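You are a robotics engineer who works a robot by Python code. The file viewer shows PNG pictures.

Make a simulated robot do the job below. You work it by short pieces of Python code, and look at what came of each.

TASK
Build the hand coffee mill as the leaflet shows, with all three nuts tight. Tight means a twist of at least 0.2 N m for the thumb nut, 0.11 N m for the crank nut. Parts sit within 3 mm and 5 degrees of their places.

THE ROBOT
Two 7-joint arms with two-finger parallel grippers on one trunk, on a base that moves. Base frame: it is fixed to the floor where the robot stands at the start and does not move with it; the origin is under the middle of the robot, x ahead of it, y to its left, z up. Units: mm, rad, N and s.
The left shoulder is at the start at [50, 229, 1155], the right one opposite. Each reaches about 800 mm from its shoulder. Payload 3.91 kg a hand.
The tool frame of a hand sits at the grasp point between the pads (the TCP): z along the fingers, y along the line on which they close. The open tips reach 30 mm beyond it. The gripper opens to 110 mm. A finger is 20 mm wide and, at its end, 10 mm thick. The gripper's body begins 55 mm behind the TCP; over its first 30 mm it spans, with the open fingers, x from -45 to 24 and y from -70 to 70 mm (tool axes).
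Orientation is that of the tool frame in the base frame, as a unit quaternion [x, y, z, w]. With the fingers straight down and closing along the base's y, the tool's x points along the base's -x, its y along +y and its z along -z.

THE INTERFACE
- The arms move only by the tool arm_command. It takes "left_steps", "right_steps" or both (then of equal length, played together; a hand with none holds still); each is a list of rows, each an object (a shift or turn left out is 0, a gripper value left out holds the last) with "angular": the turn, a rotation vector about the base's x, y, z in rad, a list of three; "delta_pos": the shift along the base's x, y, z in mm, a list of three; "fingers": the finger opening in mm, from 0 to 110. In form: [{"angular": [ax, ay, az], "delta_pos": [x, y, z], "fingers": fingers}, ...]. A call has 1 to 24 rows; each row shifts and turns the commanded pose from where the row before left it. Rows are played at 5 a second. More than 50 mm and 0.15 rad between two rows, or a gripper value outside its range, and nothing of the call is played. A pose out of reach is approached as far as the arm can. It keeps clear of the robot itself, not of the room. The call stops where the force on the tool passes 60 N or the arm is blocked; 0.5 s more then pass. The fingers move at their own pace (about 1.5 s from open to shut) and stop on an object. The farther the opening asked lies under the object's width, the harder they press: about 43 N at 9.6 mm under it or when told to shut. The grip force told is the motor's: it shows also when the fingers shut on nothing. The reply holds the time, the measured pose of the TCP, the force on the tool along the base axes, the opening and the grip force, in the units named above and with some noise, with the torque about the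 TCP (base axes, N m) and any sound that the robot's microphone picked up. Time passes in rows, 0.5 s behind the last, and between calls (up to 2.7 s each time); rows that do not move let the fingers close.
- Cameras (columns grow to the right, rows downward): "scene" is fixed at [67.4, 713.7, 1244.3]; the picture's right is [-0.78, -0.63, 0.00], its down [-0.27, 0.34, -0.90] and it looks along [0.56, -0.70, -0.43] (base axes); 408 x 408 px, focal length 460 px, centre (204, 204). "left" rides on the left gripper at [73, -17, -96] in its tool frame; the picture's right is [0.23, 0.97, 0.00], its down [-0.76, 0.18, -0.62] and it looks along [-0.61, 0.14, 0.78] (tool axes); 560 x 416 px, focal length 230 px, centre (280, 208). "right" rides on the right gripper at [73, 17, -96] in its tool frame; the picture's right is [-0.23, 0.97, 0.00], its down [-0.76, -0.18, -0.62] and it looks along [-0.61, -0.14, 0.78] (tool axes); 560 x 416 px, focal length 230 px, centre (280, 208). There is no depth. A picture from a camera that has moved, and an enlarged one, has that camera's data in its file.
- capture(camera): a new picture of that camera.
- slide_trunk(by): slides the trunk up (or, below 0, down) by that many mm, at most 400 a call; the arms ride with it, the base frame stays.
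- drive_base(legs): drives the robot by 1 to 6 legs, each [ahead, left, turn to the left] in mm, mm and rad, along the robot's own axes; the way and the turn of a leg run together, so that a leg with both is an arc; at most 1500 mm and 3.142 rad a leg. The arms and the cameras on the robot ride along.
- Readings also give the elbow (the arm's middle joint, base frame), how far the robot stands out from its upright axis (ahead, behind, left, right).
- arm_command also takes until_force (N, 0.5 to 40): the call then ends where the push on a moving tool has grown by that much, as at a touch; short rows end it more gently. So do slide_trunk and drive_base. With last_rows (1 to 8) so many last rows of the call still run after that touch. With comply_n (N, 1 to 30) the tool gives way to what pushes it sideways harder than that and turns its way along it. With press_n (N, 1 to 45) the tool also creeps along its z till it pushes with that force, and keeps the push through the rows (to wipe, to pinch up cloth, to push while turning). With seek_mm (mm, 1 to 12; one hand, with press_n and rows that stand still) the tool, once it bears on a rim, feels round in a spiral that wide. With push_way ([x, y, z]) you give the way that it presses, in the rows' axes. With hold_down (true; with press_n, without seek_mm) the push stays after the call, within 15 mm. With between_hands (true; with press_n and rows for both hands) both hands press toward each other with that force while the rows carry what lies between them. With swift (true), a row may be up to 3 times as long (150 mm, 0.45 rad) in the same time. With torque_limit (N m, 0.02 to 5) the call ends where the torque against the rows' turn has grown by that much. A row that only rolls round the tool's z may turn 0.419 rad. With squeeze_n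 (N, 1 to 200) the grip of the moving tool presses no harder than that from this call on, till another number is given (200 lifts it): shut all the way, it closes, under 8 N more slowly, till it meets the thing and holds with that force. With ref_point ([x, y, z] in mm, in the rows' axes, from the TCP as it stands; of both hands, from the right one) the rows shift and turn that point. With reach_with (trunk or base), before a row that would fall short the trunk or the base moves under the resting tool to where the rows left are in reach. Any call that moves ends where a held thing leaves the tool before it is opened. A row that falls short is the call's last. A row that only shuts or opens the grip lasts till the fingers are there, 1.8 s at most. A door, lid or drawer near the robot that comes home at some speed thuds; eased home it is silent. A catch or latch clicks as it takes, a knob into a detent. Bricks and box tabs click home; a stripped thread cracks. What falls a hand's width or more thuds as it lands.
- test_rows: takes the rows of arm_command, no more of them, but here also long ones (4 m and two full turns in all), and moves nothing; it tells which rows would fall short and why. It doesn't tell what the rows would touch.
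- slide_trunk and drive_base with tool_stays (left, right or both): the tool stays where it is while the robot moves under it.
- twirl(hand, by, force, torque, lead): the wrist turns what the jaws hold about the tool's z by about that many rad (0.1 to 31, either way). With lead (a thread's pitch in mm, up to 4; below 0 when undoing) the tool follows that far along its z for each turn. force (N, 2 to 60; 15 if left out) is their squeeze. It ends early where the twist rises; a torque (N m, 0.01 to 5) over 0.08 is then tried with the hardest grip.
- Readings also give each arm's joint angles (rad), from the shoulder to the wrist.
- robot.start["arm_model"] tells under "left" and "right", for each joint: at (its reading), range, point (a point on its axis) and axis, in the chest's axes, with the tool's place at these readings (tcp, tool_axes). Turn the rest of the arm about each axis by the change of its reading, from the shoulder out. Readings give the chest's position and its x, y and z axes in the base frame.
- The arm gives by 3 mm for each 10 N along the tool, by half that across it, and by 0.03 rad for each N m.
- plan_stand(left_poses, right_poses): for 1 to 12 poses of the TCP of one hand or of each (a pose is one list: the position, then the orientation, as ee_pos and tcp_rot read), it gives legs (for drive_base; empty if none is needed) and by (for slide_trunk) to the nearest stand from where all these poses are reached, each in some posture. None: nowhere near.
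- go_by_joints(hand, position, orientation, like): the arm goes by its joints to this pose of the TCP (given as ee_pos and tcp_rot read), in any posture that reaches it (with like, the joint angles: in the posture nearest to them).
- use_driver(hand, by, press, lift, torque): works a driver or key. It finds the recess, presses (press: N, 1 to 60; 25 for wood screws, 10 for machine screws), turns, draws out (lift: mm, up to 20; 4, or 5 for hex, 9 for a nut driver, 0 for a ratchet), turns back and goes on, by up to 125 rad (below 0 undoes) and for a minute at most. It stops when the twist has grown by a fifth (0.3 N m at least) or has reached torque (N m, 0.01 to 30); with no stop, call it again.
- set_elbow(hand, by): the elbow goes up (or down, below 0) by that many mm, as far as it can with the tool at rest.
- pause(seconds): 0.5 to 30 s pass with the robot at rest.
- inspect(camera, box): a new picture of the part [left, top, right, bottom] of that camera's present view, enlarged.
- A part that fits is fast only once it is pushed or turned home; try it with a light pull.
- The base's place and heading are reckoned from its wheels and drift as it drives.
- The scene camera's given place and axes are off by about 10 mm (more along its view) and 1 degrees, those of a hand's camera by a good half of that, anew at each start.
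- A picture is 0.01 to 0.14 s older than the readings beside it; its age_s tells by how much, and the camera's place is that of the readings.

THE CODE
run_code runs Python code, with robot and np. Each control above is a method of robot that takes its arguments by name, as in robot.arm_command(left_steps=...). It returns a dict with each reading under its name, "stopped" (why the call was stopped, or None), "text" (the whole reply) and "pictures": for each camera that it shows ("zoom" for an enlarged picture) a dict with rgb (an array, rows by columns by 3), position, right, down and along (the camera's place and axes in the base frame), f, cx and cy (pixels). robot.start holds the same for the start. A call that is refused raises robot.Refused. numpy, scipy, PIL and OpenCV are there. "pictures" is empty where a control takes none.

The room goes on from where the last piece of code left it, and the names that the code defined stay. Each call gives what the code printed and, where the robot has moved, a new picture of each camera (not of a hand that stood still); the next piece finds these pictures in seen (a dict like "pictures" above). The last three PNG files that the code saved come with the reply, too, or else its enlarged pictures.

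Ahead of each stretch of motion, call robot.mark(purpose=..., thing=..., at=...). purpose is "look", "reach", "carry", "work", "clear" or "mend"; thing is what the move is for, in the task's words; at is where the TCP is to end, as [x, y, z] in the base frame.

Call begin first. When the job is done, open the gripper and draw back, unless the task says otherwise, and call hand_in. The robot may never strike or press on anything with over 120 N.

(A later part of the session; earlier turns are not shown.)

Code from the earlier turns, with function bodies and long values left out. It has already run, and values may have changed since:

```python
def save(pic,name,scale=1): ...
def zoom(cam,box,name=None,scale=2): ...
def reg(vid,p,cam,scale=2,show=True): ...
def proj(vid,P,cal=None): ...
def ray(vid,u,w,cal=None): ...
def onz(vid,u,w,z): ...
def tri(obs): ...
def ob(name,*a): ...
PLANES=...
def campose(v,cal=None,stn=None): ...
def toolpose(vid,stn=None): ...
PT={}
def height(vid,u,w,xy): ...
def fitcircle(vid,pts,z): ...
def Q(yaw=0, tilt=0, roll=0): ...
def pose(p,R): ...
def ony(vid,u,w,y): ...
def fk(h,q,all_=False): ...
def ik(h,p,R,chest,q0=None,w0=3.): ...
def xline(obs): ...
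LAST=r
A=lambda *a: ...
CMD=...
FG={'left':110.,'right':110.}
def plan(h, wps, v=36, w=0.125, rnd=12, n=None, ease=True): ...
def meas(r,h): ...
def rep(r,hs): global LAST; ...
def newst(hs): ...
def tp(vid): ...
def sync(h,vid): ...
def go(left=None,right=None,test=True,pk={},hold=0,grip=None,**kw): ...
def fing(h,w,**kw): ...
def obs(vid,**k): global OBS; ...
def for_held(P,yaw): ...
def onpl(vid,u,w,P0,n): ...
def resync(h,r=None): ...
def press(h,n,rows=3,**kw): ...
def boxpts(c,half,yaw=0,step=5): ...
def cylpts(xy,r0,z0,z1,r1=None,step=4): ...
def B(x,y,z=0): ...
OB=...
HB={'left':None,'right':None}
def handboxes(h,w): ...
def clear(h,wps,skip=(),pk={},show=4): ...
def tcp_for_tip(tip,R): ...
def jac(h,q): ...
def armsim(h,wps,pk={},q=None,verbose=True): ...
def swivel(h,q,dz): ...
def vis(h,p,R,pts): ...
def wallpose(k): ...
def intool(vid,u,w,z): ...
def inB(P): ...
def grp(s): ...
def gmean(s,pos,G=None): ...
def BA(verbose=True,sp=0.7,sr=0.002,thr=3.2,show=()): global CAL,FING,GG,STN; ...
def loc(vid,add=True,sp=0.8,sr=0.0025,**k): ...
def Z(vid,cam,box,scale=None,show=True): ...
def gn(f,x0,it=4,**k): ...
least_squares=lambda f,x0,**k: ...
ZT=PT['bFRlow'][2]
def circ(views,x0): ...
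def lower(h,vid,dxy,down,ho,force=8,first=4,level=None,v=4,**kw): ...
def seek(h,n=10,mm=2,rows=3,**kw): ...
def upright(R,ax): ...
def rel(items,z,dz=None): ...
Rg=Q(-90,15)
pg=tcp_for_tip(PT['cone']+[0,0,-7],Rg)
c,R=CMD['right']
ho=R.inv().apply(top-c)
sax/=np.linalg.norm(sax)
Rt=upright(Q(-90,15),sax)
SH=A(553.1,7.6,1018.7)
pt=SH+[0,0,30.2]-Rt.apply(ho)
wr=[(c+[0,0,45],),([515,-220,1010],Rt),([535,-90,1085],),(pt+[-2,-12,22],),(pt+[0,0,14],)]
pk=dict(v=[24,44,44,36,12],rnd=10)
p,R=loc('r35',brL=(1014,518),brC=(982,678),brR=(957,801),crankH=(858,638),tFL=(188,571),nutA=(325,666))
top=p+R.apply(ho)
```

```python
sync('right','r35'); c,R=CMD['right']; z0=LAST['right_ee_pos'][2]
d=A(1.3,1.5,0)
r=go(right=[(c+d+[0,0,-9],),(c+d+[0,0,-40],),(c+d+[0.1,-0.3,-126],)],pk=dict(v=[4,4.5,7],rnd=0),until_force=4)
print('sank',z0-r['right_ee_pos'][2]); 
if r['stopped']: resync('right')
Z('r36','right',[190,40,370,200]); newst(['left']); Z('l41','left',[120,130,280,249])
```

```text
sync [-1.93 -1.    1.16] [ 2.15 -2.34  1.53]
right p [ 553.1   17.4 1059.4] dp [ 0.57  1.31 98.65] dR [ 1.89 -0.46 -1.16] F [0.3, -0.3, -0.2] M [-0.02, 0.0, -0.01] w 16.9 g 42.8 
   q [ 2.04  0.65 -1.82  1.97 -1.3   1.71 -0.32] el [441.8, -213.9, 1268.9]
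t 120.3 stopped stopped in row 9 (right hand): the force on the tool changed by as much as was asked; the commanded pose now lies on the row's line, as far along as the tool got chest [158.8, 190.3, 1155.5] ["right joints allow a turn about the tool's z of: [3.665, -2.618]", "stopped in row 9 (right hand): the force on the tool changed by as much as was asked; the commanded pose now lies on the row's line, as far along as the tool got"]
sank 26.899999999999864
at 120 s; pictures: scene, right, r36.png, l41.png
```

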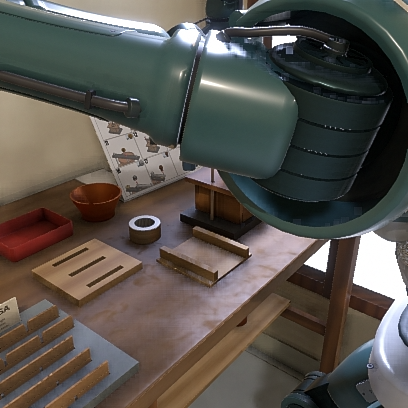

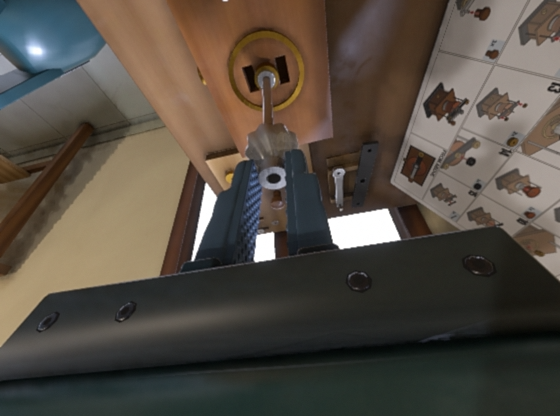

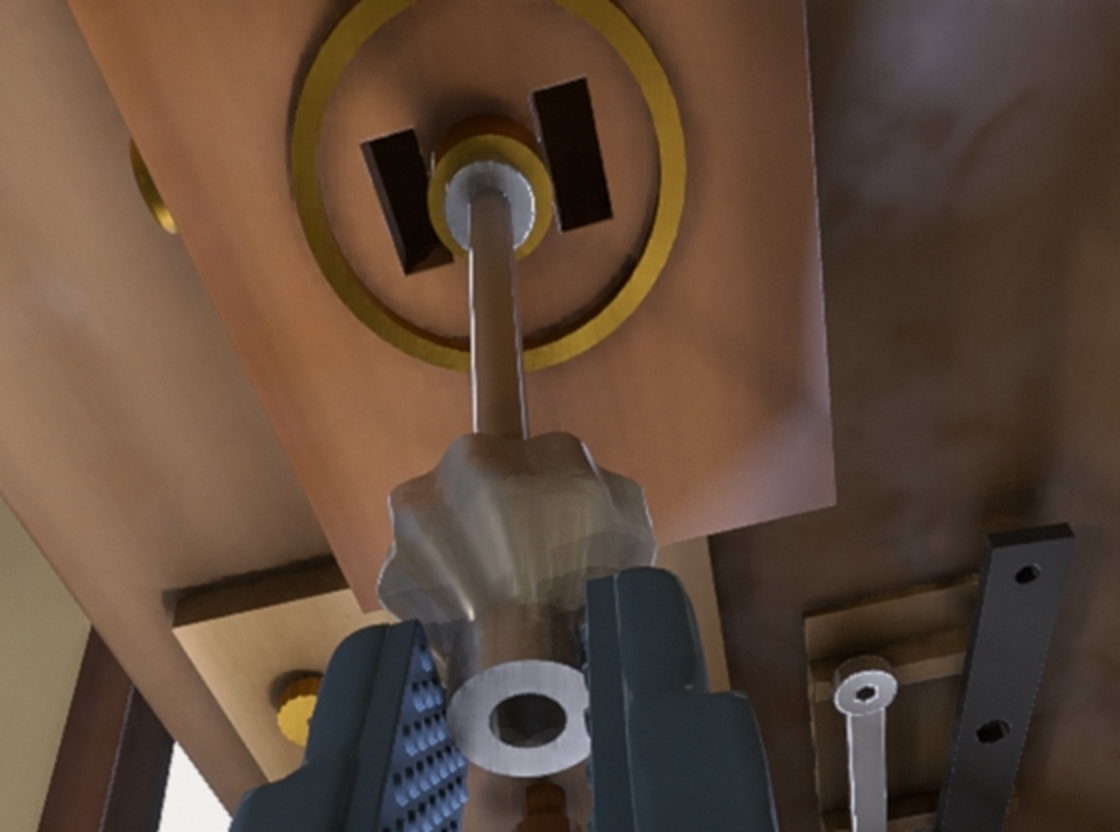

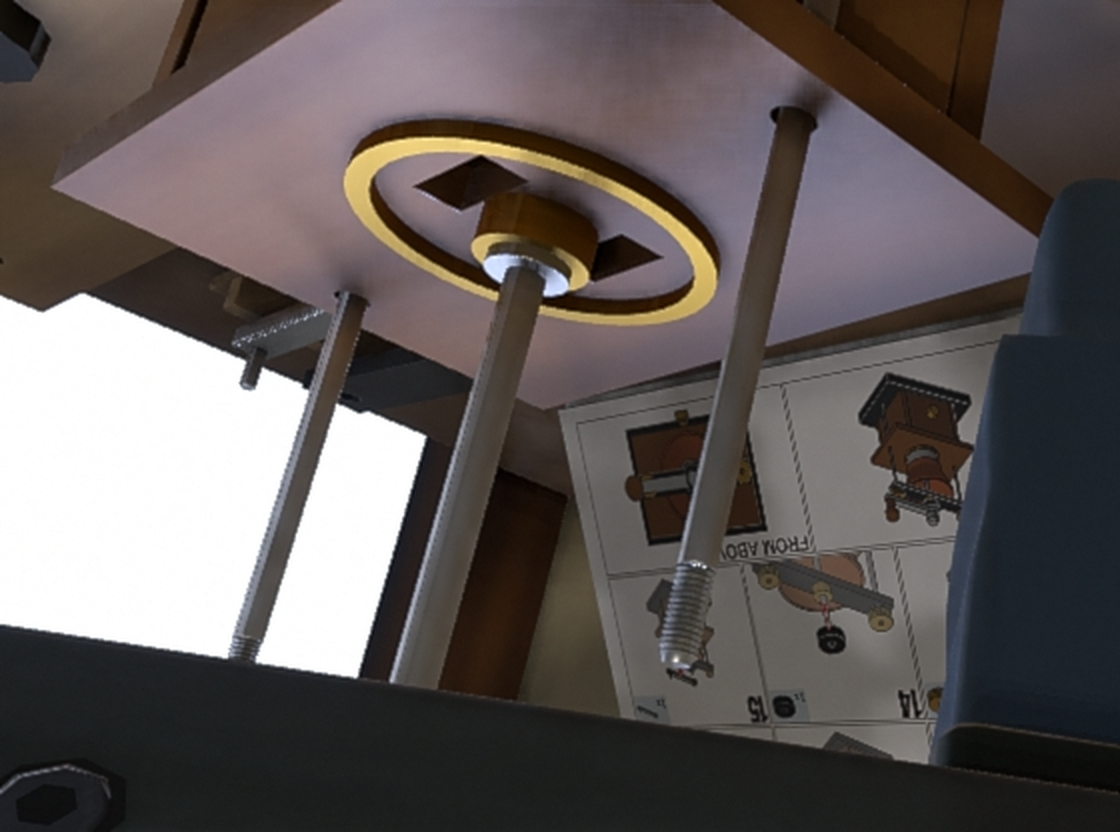

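```python
p,R=loc('r36',brL=(1029,573),brC=(992,731),crankH=(865,692),tFL=(173,627))
print('collar',onz('r36',490.5,207,911.9))
top=p+R.apply(ho); print('cone top',top,'bottom',top-30.2*R.apply(sax))
def axis_x(vid,u,w,y): return ony(vid,u,w,y)
print('shaft at cone',ony('r36',500,432,7.8))
# shaft lean seen from the left camera
for uv in ((523,280),(412,686)):
    c_,d_=ray('l41',*uv); t=np.dot(A(552.6,7.8)-c_[:2],d_[:2])/np.dot(d_[:2],d_[:2]); print(c_+t*d_)
```

```text
loc [-0.21  0.19  0.32] [-0.12  0.72  0.77] res {'brC': [3.2, -1.9]}
 tool [ 553.65   17.23 1060.68] vs cmd [ 0.55 -0.17  1.28] [-1.48  0.49  1.34]
collar [552.62   7.99 911.9 ]
cone top [ 553.76    8.96 1037.98] bottom [ 553.82    8.99 1007.78]
shaft at cone [552.12   7.8  980.06]
[551.84   7.4  913.37]
[551.82   7.39 994.33]
at 120 s; pictures: none, as the robot has not moved
```

```python
sync('right','r36'); c,R=CMD['right']; z0=LAST['right_ee_pos'][2]
d=A(-1.3,-1.0,0)
r=go(right=[(c+d+[0,0,1.2],)],pk=dict(n=2))
Z('r37','right',[190,40,370,200])
```

```text
sync [ 0.55 -0.17  1.28] [-1.48  0.49  1.34]
right p [ 551.9   14.7 1060.6] dp [-0.45 -1.53 -1.28] dR [ 3.37 -0.95 -2.5 ] F [0.3, 0.9, -1.1] M [0.0, 0.02, -0.02] w 16.9 g 42.4 
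   q [ 2.04  0.66 -1.82  1.98 -1.3   1.72 -0.32] el [441.4, -213.3, 1267.5]
t 121.0 stopped None chest [158.9, 190.2, 1155.6] ["right joints allow a turn about the tool's z of: [3.665, -2.618]"]
at 121 s; pictures: scene, r37.png
```

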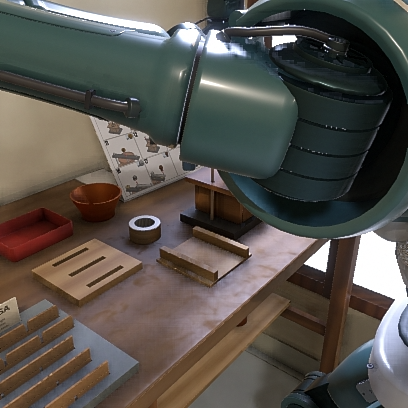

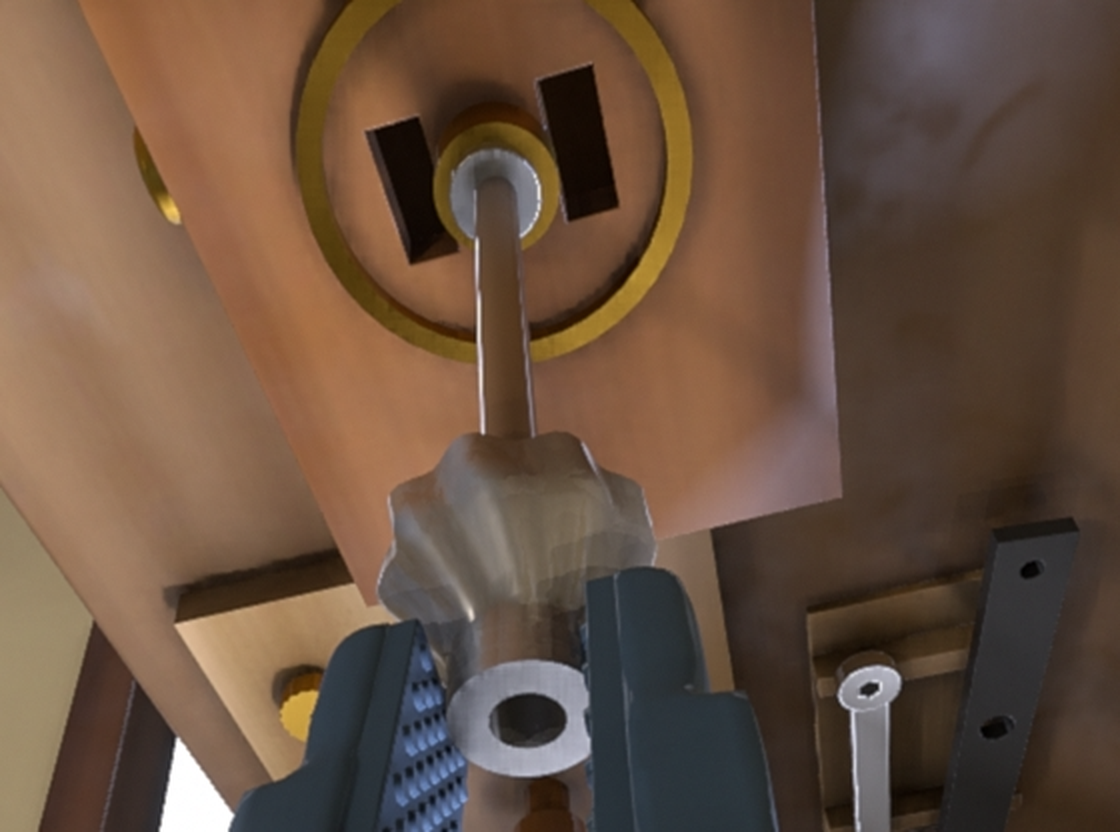

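```python
p,R=loc('r37',brL=(1032,568),crankH=(869,688),tFL=(175,623))
col=onz('r37',496.5,195,911.9); print('collar',col)
top=p+R.apply(ho); print('cone top',top,'bottom',top-30.2*R.apply(sax))
print('shaft at cone',ony('r37',508,432,7.8))
```

```text
loc [-0.19  0.49  0.5 ] [ 0.29  1.14 -0.24] res {}
 tool [ 552.54   14.99 1060.73] vs cmd [ 0.19 -1.25 -1.15] [ 1.32 -0.81 -3.1 ]
collar [553.14   7.58 911.9 ]
cone top [ 552.64    6.75 1038.01] bottom [ 552.72    6.81 1007.81]
shaft at cone [552.63   7.8  984.  ]
at 121 s; pictures: none, as the robot has not moved
```

```python
sync('right','r37'); c,R=CMD['right']; z0=LAST['right_ee_pos'][2]
d=A(-0.1,0.3,0)
r=go(right=[(c+d+[0,0,-12],),(c+d+[0.2,0,-100],)],pk=dict(v=[2.5,7],rnd=0),until_force=4)
print('sank',z0-r['right_ee_pos'][2]); 
if r['stopped']: resync('right')
Z('r38','right',[190,40,370,200]); newst(['left']); Z('l42','left',[120,130,280,249])
```

```text
sync [ 0.19 -1.25 -1.15] [ 1.32 -0.81 -3.1 ]
right p [552.9  15.7 963.8] dp [0.26 0.41 3.07] dR [0.64 1.26 0.42] F [0.7, 0.2, 0.3] M [-0.01, 0.05, 0.0] w 16.9 g 42.7 
   q [ 1.87  0.64 -1.94  2.02 -1.5   1.55 -0.25] el [459.8, -213.3, 1228.0]
t 126.3 stopped stopped in row 19 (right hand): the force on the tool changed by as much as was asked; the commanded pose now lies on the row's line, as far along as the tool got chest [158.8, 190.3, 1155.6] ["right joints allow a turn about the tool's z of: [3.316, -2.618]", "stopped in row 19 (right hand): the force on the tool changed by as much as was asked; the commanded pose now lies on the row's line, as far along as the tool got"]
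sank 96.79999999999995
at 126 s; pictures: scene, right, r38.png, l42.png
```

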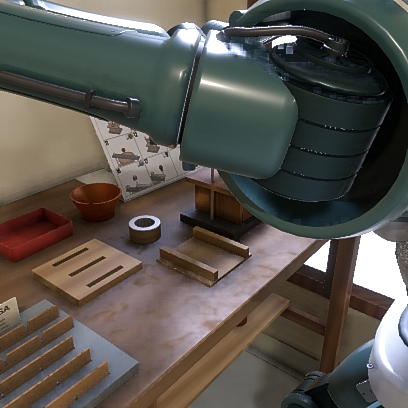

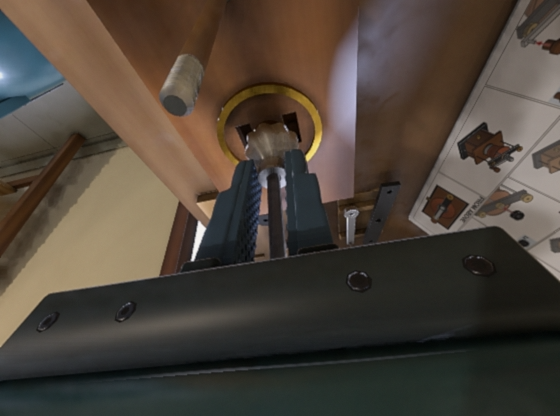

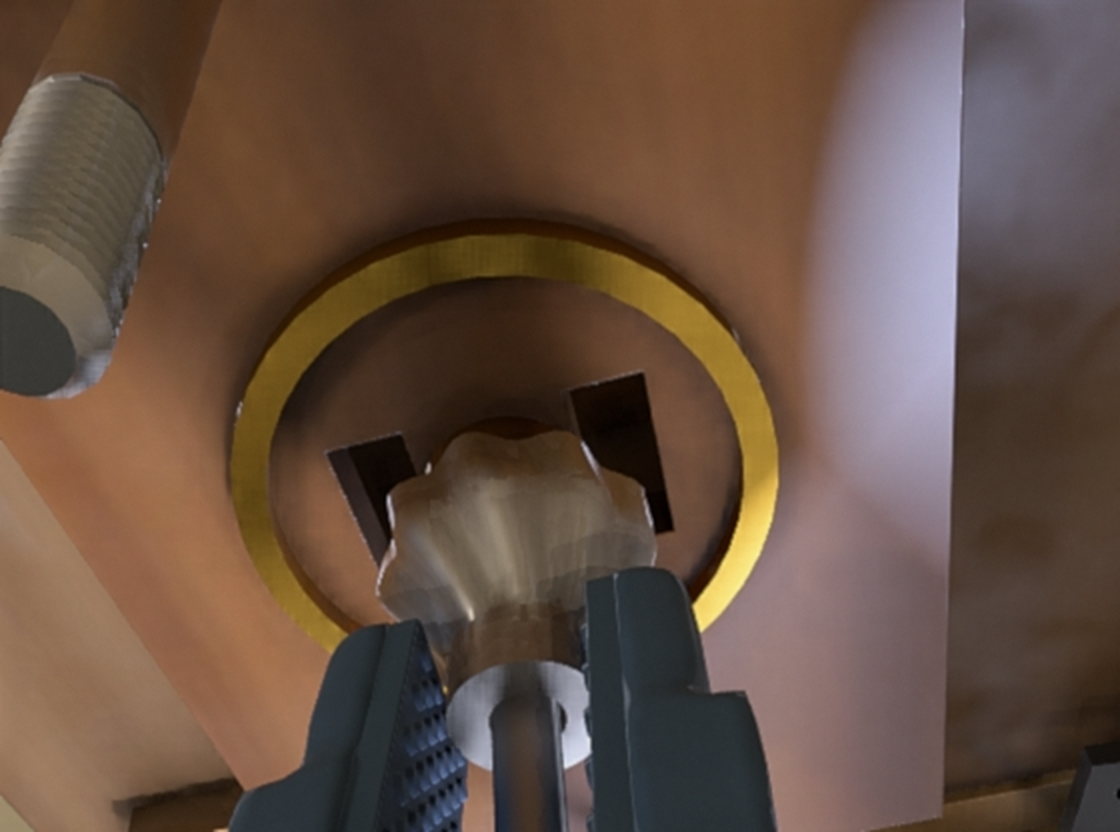

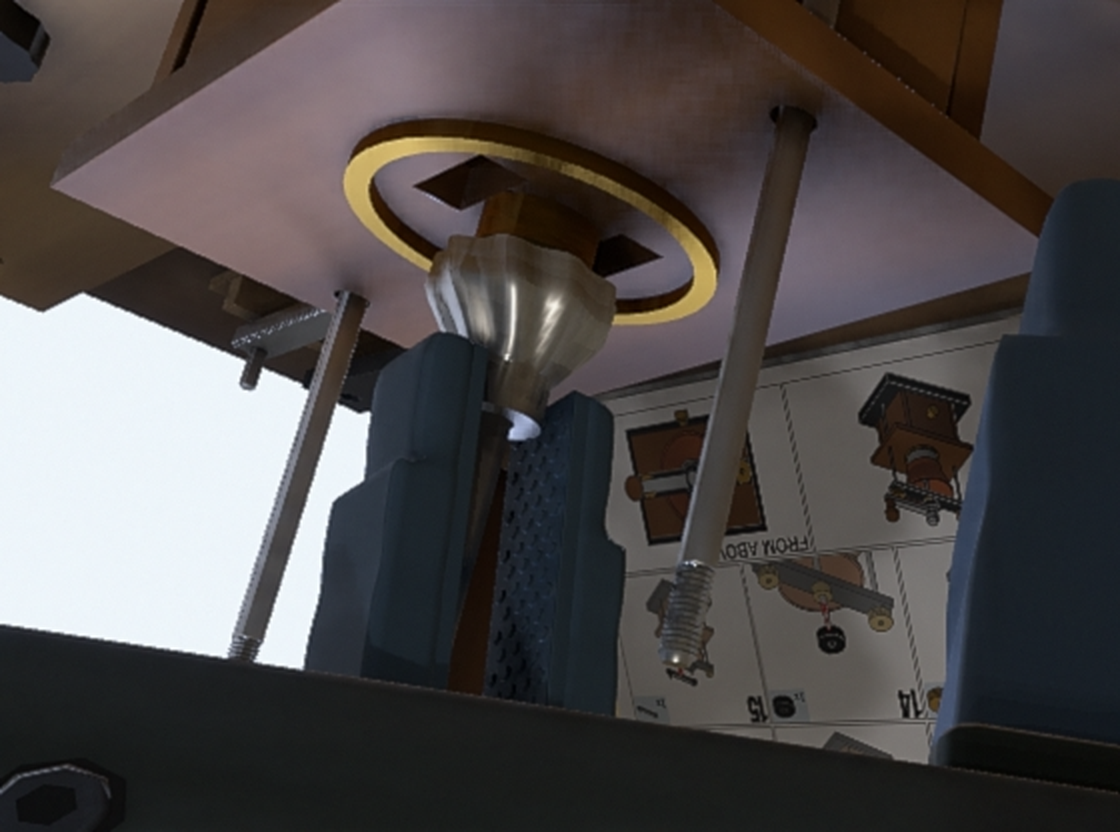

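```python
HB['right']=None; OB['cone']=cylpts([552.8,7.7],16,912,942,9)
OB['hopper']=cylpts([769.5,186.4],34,802,850,52); OB['ring']=cylpts([631.3,187],30,802,830)
c=CMD['right'][0]; FG['right']=30
bd=PT['brL']-PT['brR']; byaw=np.degrees(np.arctan2(bd[1],bd[0]))-180; BM=(PT['brL']+PT['brR'])/2; print(byaw,BM)
wr=[(c+[0,-4,30],),(c+[0,-22,85],),([600,-110,1050],Q(-92,6)),([672,-250,960],Q(byaw),40),(BM+[0,0,55],)]
Rg=Q(0,36); pg=tcp_for_tip([631.3,187,830.1-12],Rg)
CMD['left'][0]=np.array(LAST.get('left_ee_pos',CMD['left'][0]))+0
wl=[([560,198,960],Q(-15,35),60),(pg+[-8,0,62],Rg,78),(pg+[0,0,30],)]
pk=dict(v=36,rnd=8)
clear('right',wr,pk=pk); clear('left',wl,pk=pk); armsim('right',wr,pk=pk); armsim('left',wl,pk=pk)
robot.mark(purpose='clear',thing='cone burr',at=(c+[0,-22,85]).tolist())
r=fing('right',30)
robot.mark(purpose='reach',thing='ring burr',at=pg.tolist())
r=go(left=wl,right=wr,pk=pk)
Z('l43','left',[130,40,430,263]); Z('r39','right',[130,0,430,223])
```

```text
-94.85310868299736 [ 678.71 -257.35  825.88]
right 15 rows; cone/tip-1 6@0, shaft/body 6@0, rodR/tip-1 24@5, crank/tip-1 25@14, bridge/tip1 26@14, bush/tip-1 27@0
left 10 rows; ring/tip1 16@9, top/body 22@9, rodL/body 31@9, base/tip-1 41@9, table/tip1 41@9, wallL/body 52@9
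right q end [ 1.63  1.   -1.96  1.21 -1.42  1.27 -1.31] elbow end [ 392.18 -289.43 1158.65] min y [ 366.9  -302.44 1199.76] joint margin [0.94 1.05 0.61 0.49 1.39 0.31 1.7 ]
left q end [ 1.53  0.22 -1.95  1.87 -2.38  1.35 -1.26] elbow end [ 514.73  468.89 1134.45] min y [ 514.73  468.89 1134.45] joint margin [1.14 0.62 0.62 0.14 0.48 0.61 1.02]
right p [552.9  15.7 963.8] dp [0. 0. 0.] dR [0.64 1.26 0.42] F [0.3, -0.3, -0.5] M [0.0, 0.03, -0.03] w 29.9 g 0.1 
   q [ 1.87  0.64 -1.94  2.02 -1.5   1.55 -0.25] el [459.8, -213.3, 1228.0]
t 126.9 stopped None chest [158.9, 190.3, 1155.6] ["right joints allow a turn about the tool's z of: [3.316, -2.618]"]
left p [614.2 187.1 872.1] dp [ 0.53  0.1  -0.27] dR [-7.61 -0.   -2.47] F [0.8, 0.0, 0.1] M [0.02, -0.02, 0.01] w 77.9 g 0.0 
   q [ 1.52  0.23 -1.94  1.87 -2.38  1.35 -1.27] el [519.6, 468.1, 1128.3]
right p [ 680.4 -256.8  882.4] dp [1.69 0.55 1.52] dR [ 4.3   1.23 -1.58] F [-0.2, -0.1, -0.1] M [0.01, 0.02, 0.01] w 40.0 g 0.0 
   q [ 1.63  1.   -1.94  1.21 -1.42  1.28 -1.3 ] el [391.8, -288.8, 1157.4]
t 130.3 stopped None chest [159.5, 189.0, 1153.6] ["left joints allow a turn about the tool's z of: [2.269, -4.712]", "right joints allow a turn about the tool's z of: [4.363, -1.571]"]
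at 130 s; pictures: scene, right, left, l43.png, r39.png
```

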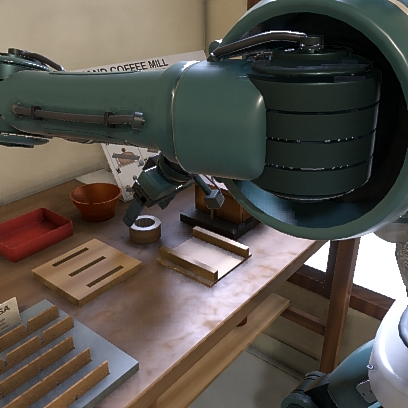

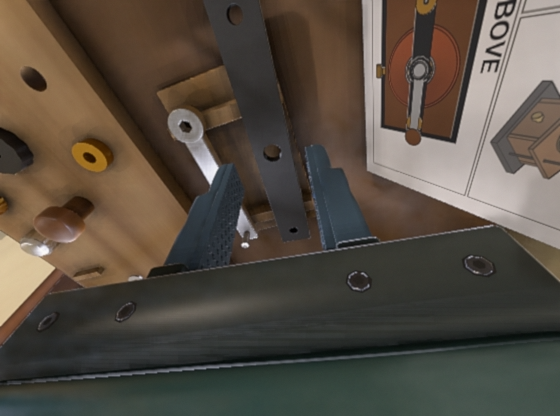

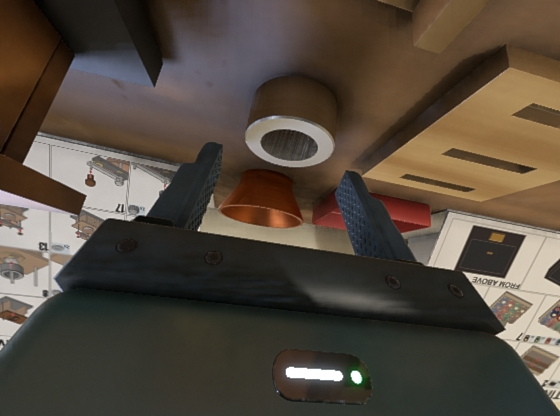

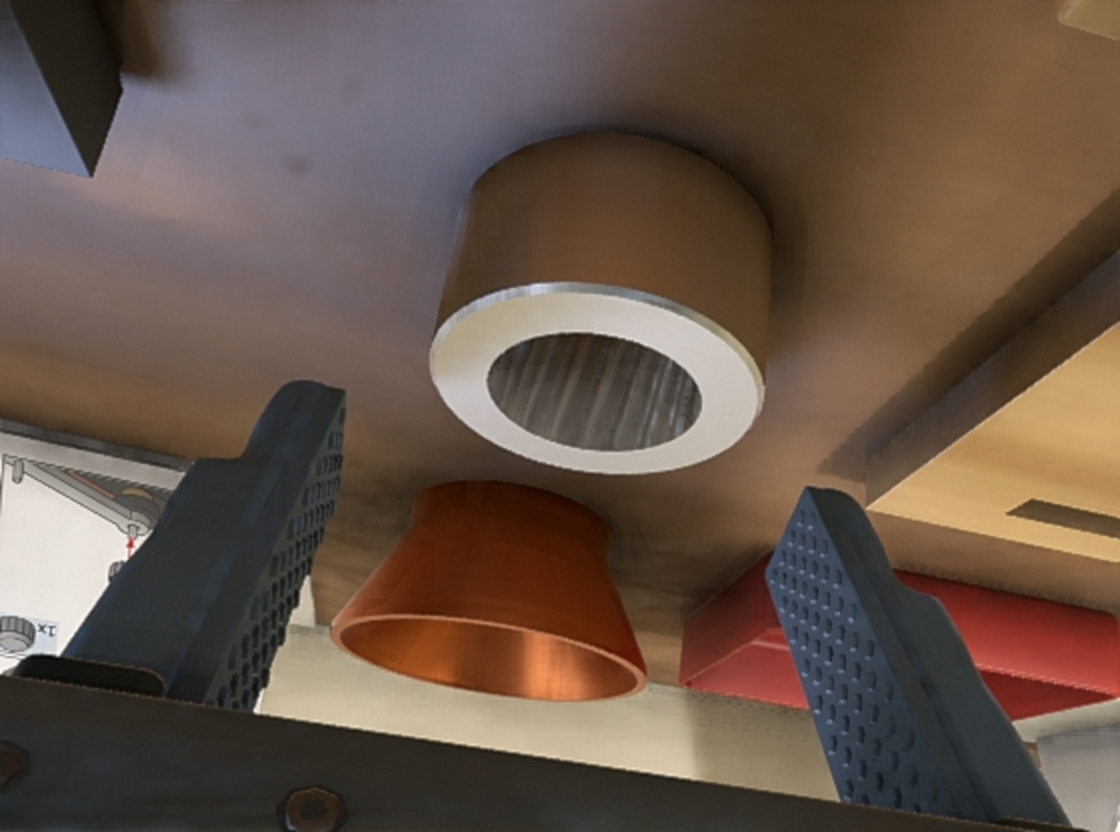

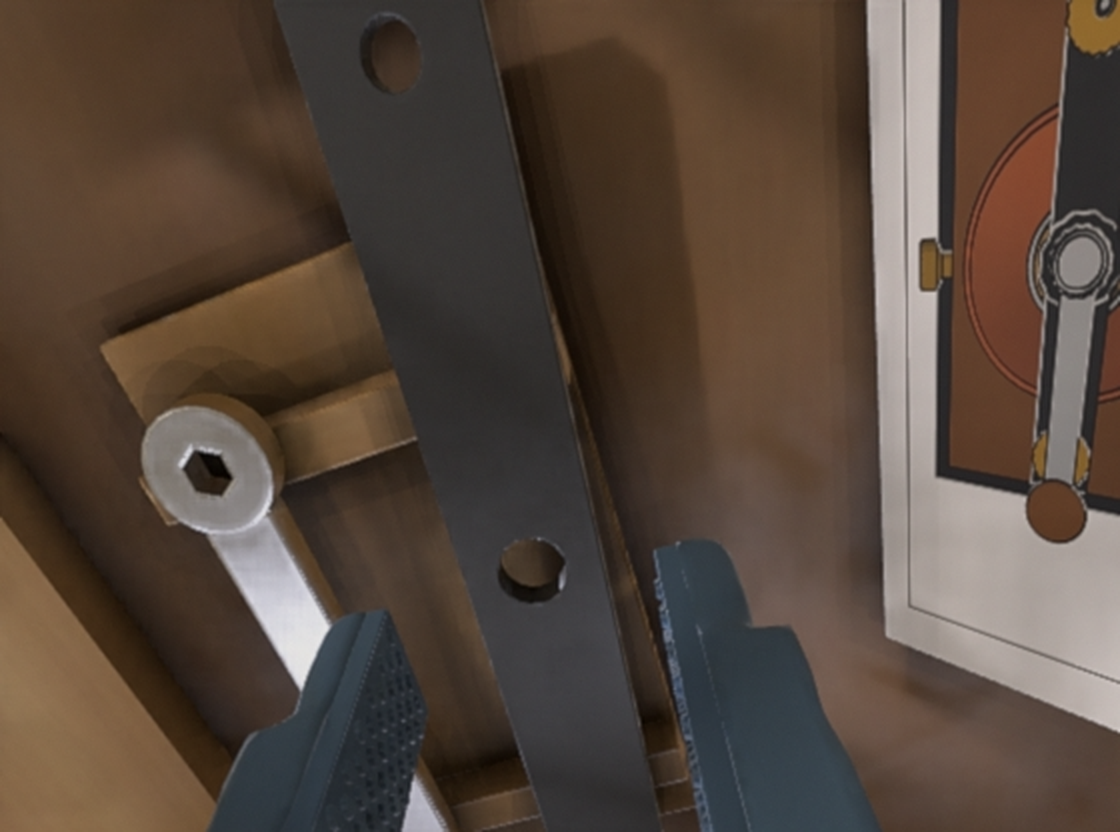

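```python
p,R=loc('l43',bBL=(92,178),rackBR=(866,508))
bore=[(486,374),(520,342),(585,332),(660,355),(703,407),(670,441),(605,451),(530,426)]
print(circ([('l43',bore),('l31',[(264,317),(375,236),(465,297),(350,377)]),('l8',[(284,222),(355,151),(440,228),(365,306)])],[631,187,830,19]))
rc,rr_,e=fitcircle('l43',bore,830.1); print(rc,rr_,e,fitcircle('l43',[(472,190),(520,148),(600,131),(700,158),(770,230)],ZT))
sync('left','l43')
pg=tcp_for_tip([rc[0],rc[1],830.1-12],Rg)
r=go(left=[(pg,Rg,70)],pk=dict(v=10),hold=1,grip=45)
Z('l44','left',[130,40,430,263])
print([(n,proj('l44',PT[n])) for n in ('bBL','rackBR')])
```

```text
loc [ 0.24 -0.08  0.51] [ 0.23 -1.06 -0.24] res {}
 tool [614.1  185.98 872.55] vs cmd [ 0.44 -1.02  0.18] [-7.52 -2.74 -3.97]
(array([631.5 , 187.33, 830.02,  19.18]), np.float64(1.5419219171436431))
[631.18 187.41] 19.140277273249094 1.308818062506731 (array([629.48, 187.02]), np.float64(29.06100156854307), np.float64(0.3497096544219751))
sync [ 0.44 -1.02  0.18] [-7.52 -2.74 -3.97]
left p [613.6 186.8 842.7] dp [ 0.05 -0.61  0.33] dR [-1.24 -1.9   3.8 ] F [0.1, 0.6, 0.1] M [-0.04, 0.0, 0.02] w 59.4 g 42.3 
   q [ 1.46  0.21 -1.98  1.83 -2.44  1.33 -1.24] el [513.1, 463.4, 1112.8]
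t 132.3 stopped None chest [159.5, 189.1, 1153.6] ["left joints allow a turn about the tool's z of: [2.269, -4.712]"]
[('bBL', array([ 27.26, 343.43])), ('rackBR', array([848.13, 615.4 ]))]
at 132 s; pictures: scene, left, l44.png
```

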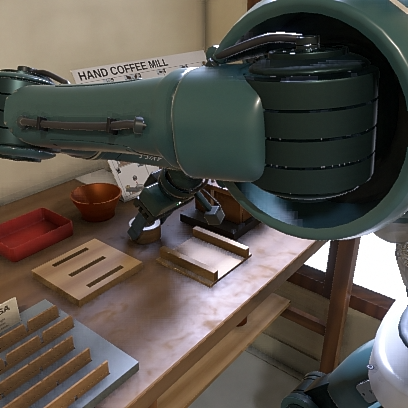

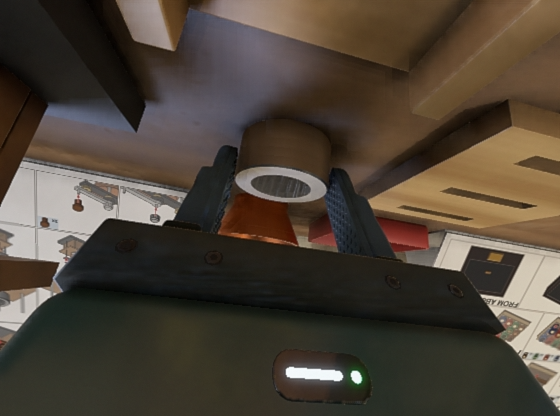

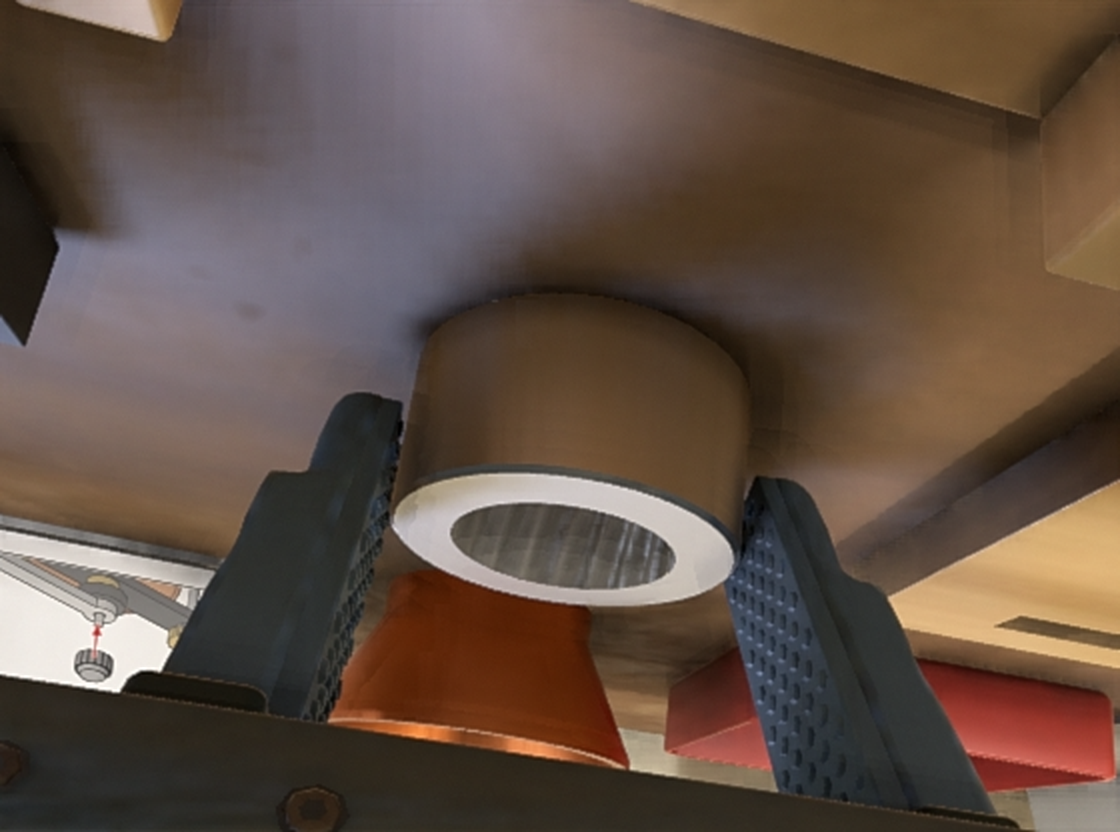

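```python
p,R=loc('l44',bBL=(25,347))
sync('left','l44'); c,R=CMD['left']
bore=[(450,533),(480,509),(545,502),(620,520),(676,562),(650,585),(585,590),(500,573)]
print(fitcircle('l44',bore,830.1))
top=A(631.4,c[1]+0.0,830.1); ho=R.inv().apply(top-c); sax=R.inv().apply([0,0,1.]); sax[1]=0; sax/=np.linalg.norm(sax); print(ho,sax)
OB.pop('ring'); HB['left']=(ho-14*sax,A(30,30,14),R.inv(),59.5)
DC=A(553.15,7.3,899.8)
Rt=upright(Q(0,36),sax); pt=DC+[0,0,27.8]-Rt.apply(ho); print(pt)
wl=[(c+[0,0,60],),(c+[-25,-15,205],Rt),(pt+[8,30,142],),(pt+[0,0,135],),(pt+[0,0,95],),(pt+[0,0,40],)]
pk=dict(v=[30,40,36,24,18,20],rnd=6)
clear('left',wl,pk=pk,show=5); armsim('left',wl,pk=pk); go(left=wl,pk=pk,test='only')
```

```text
loc [-0.13  0.17 -0.42] [0.37 0.59 0.12] res {}
 tool [612.01 187.49 843.49] vs cmd [-1.54  0.08  1.12] [-0.73 -0.6   5.03]
sync [-1.54  0.08  1.12] [-0.73 -0.6   5.03]
(array([631.92, 187.81]), np.float64(19.607924233817993), np.float64(0.7759968932090686))
[-7.8  -0.09 22.23] [-0.59  0.   -0.81]
[533.76   7.39 940.99]
left 18 rows; shaft/held 0@13, cone/held 0@17, table/held 4@0, top/body 21@0, rodL/body 26@4, rodR/fin-1 27@16, stand/cam 30@0
left q end [ 1.73 -0.35 -1.74  1.55 -2.01  1.56 -1.2 ] elbow end [ 491.05  293.93 1196.16] min y [ 491.05  293.93 1196.16] joint margin [1.08 0.05 0.6  0.52 0.44 0.33 1.64]
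TEST 18 every row is in reach
at 132 s; pictures: scene
```

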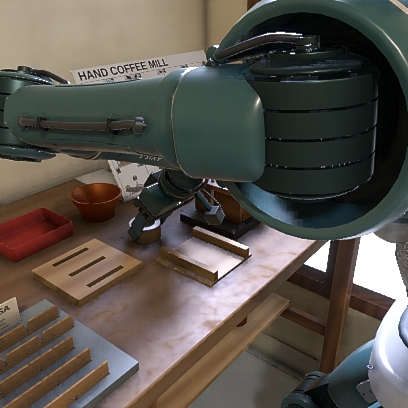

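```python
wl[-1]=(pt+[0,0,32],)
robot.mark(purpose='carry',thing='ring burr',at=pt.tolist())
r=go(left=wl,pk=pk)
Z('l45','left',[100,0,480,282])
print([(n,proj('l45',PT[n])) for n in ('topFL','topFR','topBL','topBR','fFL','fFR','bFL','bFR')])
```

```text
left p [535.3   8.  971.4] dp [ 1.54  0.61 -1.59] dR [ 3.14  5.01 -3.18] F [0.2, -0.3, -2.7] M [-0.01, 0.07, -0.01] w 59.4 g 43.0 
   q [ 1.74 -0.35 -1.77  1.55 -2.    1.54 -1.19] el [492.6, 291.6, 1197.5]
t 136.5 stopped None chest [159.7, 189.0, 1153.6] ["left joints allow a turn about the tool's z of: [1.745, -3.84]"]
[('topFL', array([1115.16,  217.51])), ('topFR', array([ 51.23, -72.01])), ('topBL', array([778.5 , 495.47])), ('topBR', array([245.36, 390.54])), ('fFL', array([637.4 , 276.23])), ('fFR', array([528.64, 250.22])), ('bFL', array([1135.07, -122.  ])), ('bFR', array([ 136.1, -473. ]))]
at 137 s; pictures: scene, left, l45.png
```

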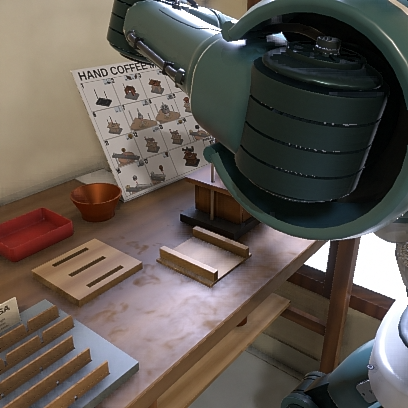

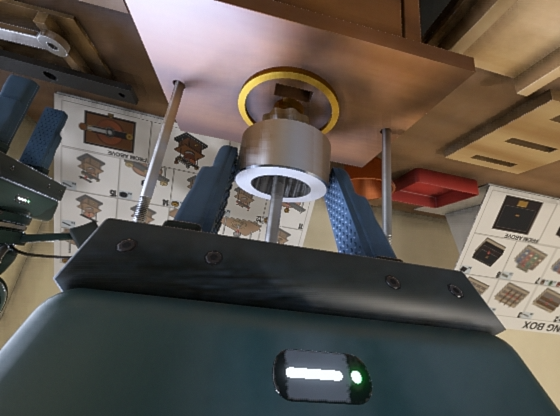

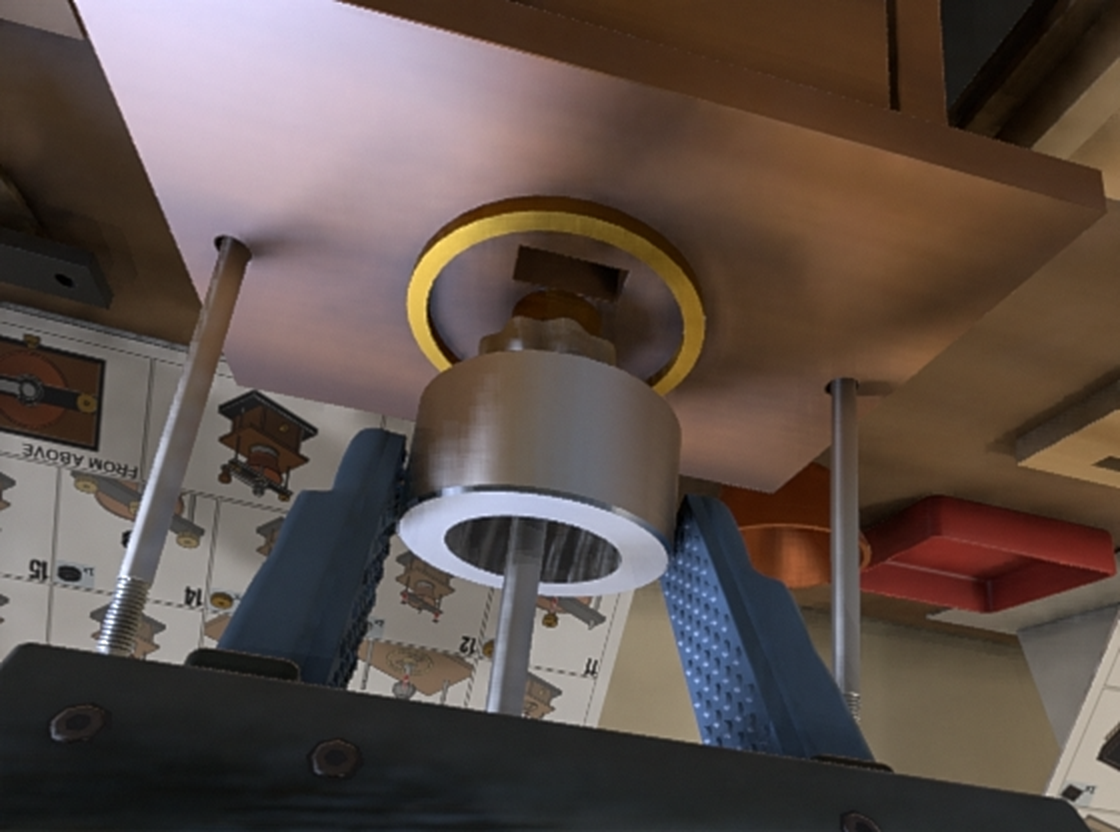

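```python
obs('l40',uFR=(51,185),uBR=(548,409),ufFR=(415,186),ufFL=(483,154),ufBL=(529,181),ukFL=(621,233),ukBL=(661,255),rodLtop=(677,661),pinTop=(246,385))
obs('r35',ufFL=(375,69),ufBL=(425,53),ufFR=(417,198),ukFL=(535,20),ukBL=(586,5),ukBR=(612,143),ukFR=(563,158),uBR=(826,430),uFR=(373,539))
obs('l45',uFL=(1107,212),uBL=(775,492),uBR=(238,385),ufFL=(629,271),ufFR=(519,245),brL=(64,280),rackBR=(1016,463))
for n,o in (('uFR','topFR'),('uBR','topBR'),('uFL','topFL'),('uBL','topBL'),('ufFR','fFR'),('ufFL','fFL'),('ufBL','fBL'),('ukFL','kFL'),('ukBL','kBL'),('ukBR','kBR'),('ukFR','kFR')):
    PT[n]=PT[o]+[0.15,-1,0]; PLANES['top'].append(n)
obs('r39',brL=(391,53),brC=(532,570),crankH=(206,469))
BA(show=['brL','brC','brR','crankH'])
for n,o in (('uFR','topFR'),('uBR','topBR'),('uFL','topFL'),('uBL','topBL'),('ufFR','fFR'),('ufFL','fFL'),('ukBL','kBL'),('ukBR','kBR')): print(n,PT[n]-PT[o])
DC=np.mean([PT[n] for n in ('ufFR','ufFL','ukBL','ukBR')],0); print('deck centre',DC,np.mean([PT[n] for n in ('uFR','uFL','uBL','uBR')],0))
print('brass',fitcircle('l45',[(428,305),(445,265),(490,238),(545,231),(610,245),(665,283),(684,325),(672,365)],DC[2]+4.3))
p,R=tp('l45'); top=p+R.apply(ho); print('ring top',top,R.apply(sax),fitcircle('l45',[(443,540),(470,521),(520,516),(580,531),(622,562),(600,579),(555,584),(485,571)],top[2]),fitcircle('l45',[(418,400),(450,367),(540,350),(620,364),(675,413)],top[2]-27.8))
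```

```text
cost 205.7982940210836 1267 540
  big ('brC', 's7', 466, 407) [ 5.93 -0.4 ]
  big ('w1BL', 'l9', 883, 720) [-3.21 -0.55]
  big ('topBL', 's16', 80, 486) [ 0.43 -3.23]
left [-2.39  3.74 -4.86] [-0.17  0.08  0.42]
right [4.19 2.86 9.95] [ 0.18 -0.08  0.05]
finger [ 9.69  0.7  30.15] Gb [-0.34 -0.41  0.82]
brL [ 685.15 -182.52  825.83]
brC [ 679.01 -256.98  825.84]
brR [ 672.43 -331.57  825.85]
crankH [ 631.68 -222.53  826.05]
uFR [-0.82 -0.89  0.05]
uBR [-0.14 -1.88  0.02]
uFL [ 0.22 -1.24  0.01]
uBL [-0.04 -0.85  0.09]
ufFR [ 0.18 -1.47 -0.04]
ufFL [-0.02 -1.46  0.08]
ukBL [-0.45 -1.97 -0.02]
ukBR [-0.59 -1.67  0.01]
deck centre [552.99   6.87 899.75] [553.03   7.15 899.75]
brass (array([552.69,   6.94]), np.float64(30.135924688508876), np.float64(0.19410042212493295))
ring top [554.74   8.79 958.65] [ 0. -0.  1.] (array([555.49,   9.02]), np.float64(19.21181336900651), np.float64(0.9720786917663915)) (array([552.03,   8.73]), np.float64(29.510411124895466), np.float64(0.7133678082205535))
at 137 s; pictures: none, as the robot has not moved
```

```python
sync('left','l45'); c,R=CMD['left']; z0=LAST['left_ee_pos'][2]
d=A(-1.7,-1.6,0)
r=go(left=[(c+d+[0,0,-6],),(c+d+[0,0,-23.5],)],pk=dict(v=[3,5],rnd=0),until_force=4)
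print('sank',z0-r['left_ee_pos'][2]); 
if r['stopped']: resync('left')
Z('l46','left',[100,0,480,282]); Z('l47','left',[215,75,355,179])
```

```text
sync [ 1.64  1.47 -0.87] [ 4.05  3.93 -1.83]
left p [533.1   6.7 949.1] dp [-0.6  -0.56  0.49] dR [-0.92  1.08 -1.35] F [0.4, 0.2, -3.4] M [0.04, 0.05, 0.0] w 59.4 g 42.6 
   q [ 1.7  -0.37 -1.81  1.53 -2.02  1.51 -1.17] el [488.3, 290.7, 1186.0]
t 138.5 stopped None chest [159.6, 189.0, 1153.6] ["left joints allow a turn about the tool's z of: [1.745, -4.538]"]
sank 22.299999999999955
at 139 s; pictures: scene, left, l46.png, l47.png
```

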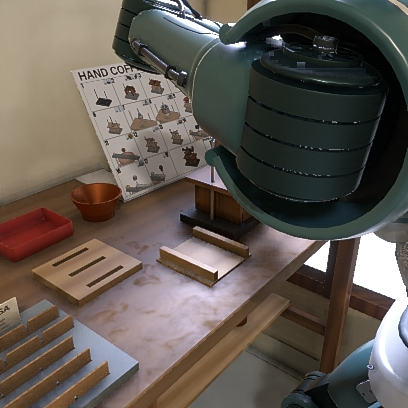

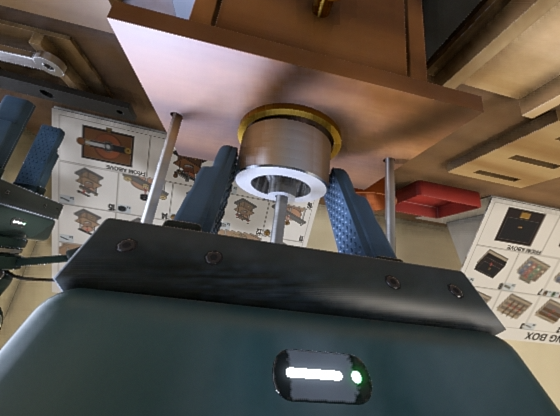

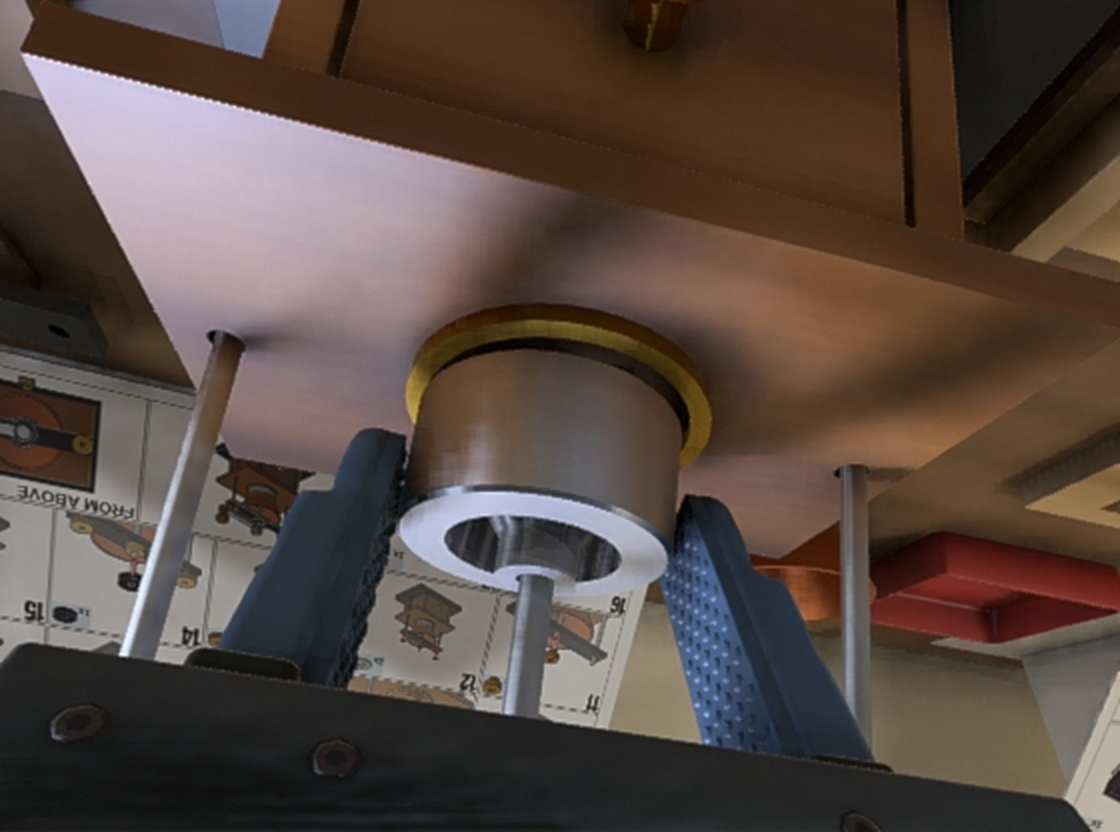

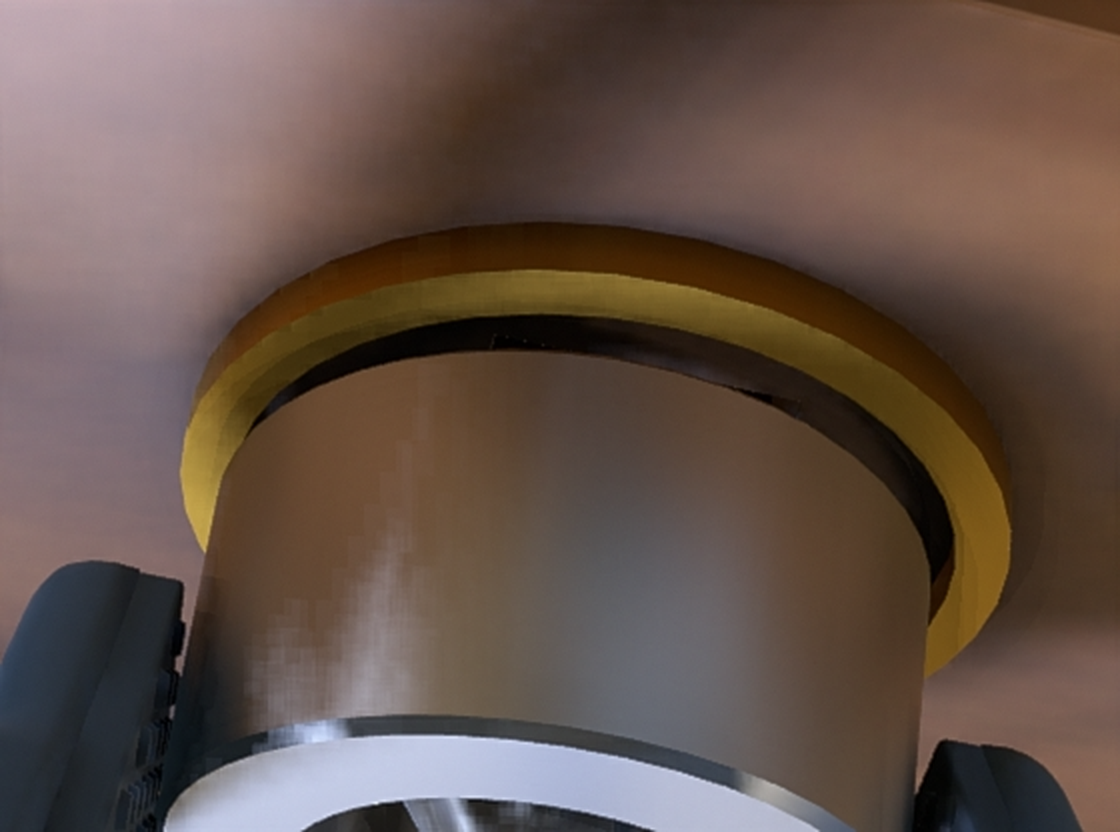

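```python
p,R=loc('l46',uFR=(21,51),uBR=(229,459),uBL=(780,558),brL=(59,331),rackBR=(1025,509))
top=p+R.apply(ho); print('ring top',top,R.apply(sax),'deck',DC)
print('brass inner',fitcircle('l47',[(255,425),(320,365),(420,327),(540,313),(700,336),(830,391),(920,465),(955,560)],DC[2]+4.3))
print('brass outer',fitcircle('l47',[(181,470),(230,365),(370,293),(540,269),(730,292),(900,368),(990,470),(1011,550),(975,630)],DC[2]+4.3))
for h_ in (27.3,27.8,28.3): print('burr',fitcircle('l47',[(225,470),(260,422),(350,373),(500,350),(660,366),(800,420),(890,491),(928,560)],top[2]-h_))
```

```text
loc [ 0.21 -1.05  0.74] [-1.04 -0.33 -0.71] res {'uBR': [3.8, -1.4]}
 tool [533.42   5.5  949.24] vs cmd [-0.28 -1.76  0.62] [-2.12  0.89 -0.95]
ring top [552.75   5.39 935.76] [ 0. -0.  1.] deck [552.99   6.87 899.75]
brass inner (array([552.11,   6.99]), np.float64(30.262460102905564), np.float64(0.23495668130180292))
brass outer (array([551.62,   7.  ]), np.float64(34.50494769720777), np.float64(0.347575781581817))
burr (array([549.71,   5.14]), np.float64(29.383645924894118), np.float64(0.08829178034293861))
burr (array([550.54,   5.26]), np.float64(29.564763764109973), np.float64(0.08883600191528984))
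burr (array([551.36,   5.37]), np.float64(29.745881603312025), np.float64(0.08938022350919894))
at 139 s; pictures: none, as the robot has not moved
```

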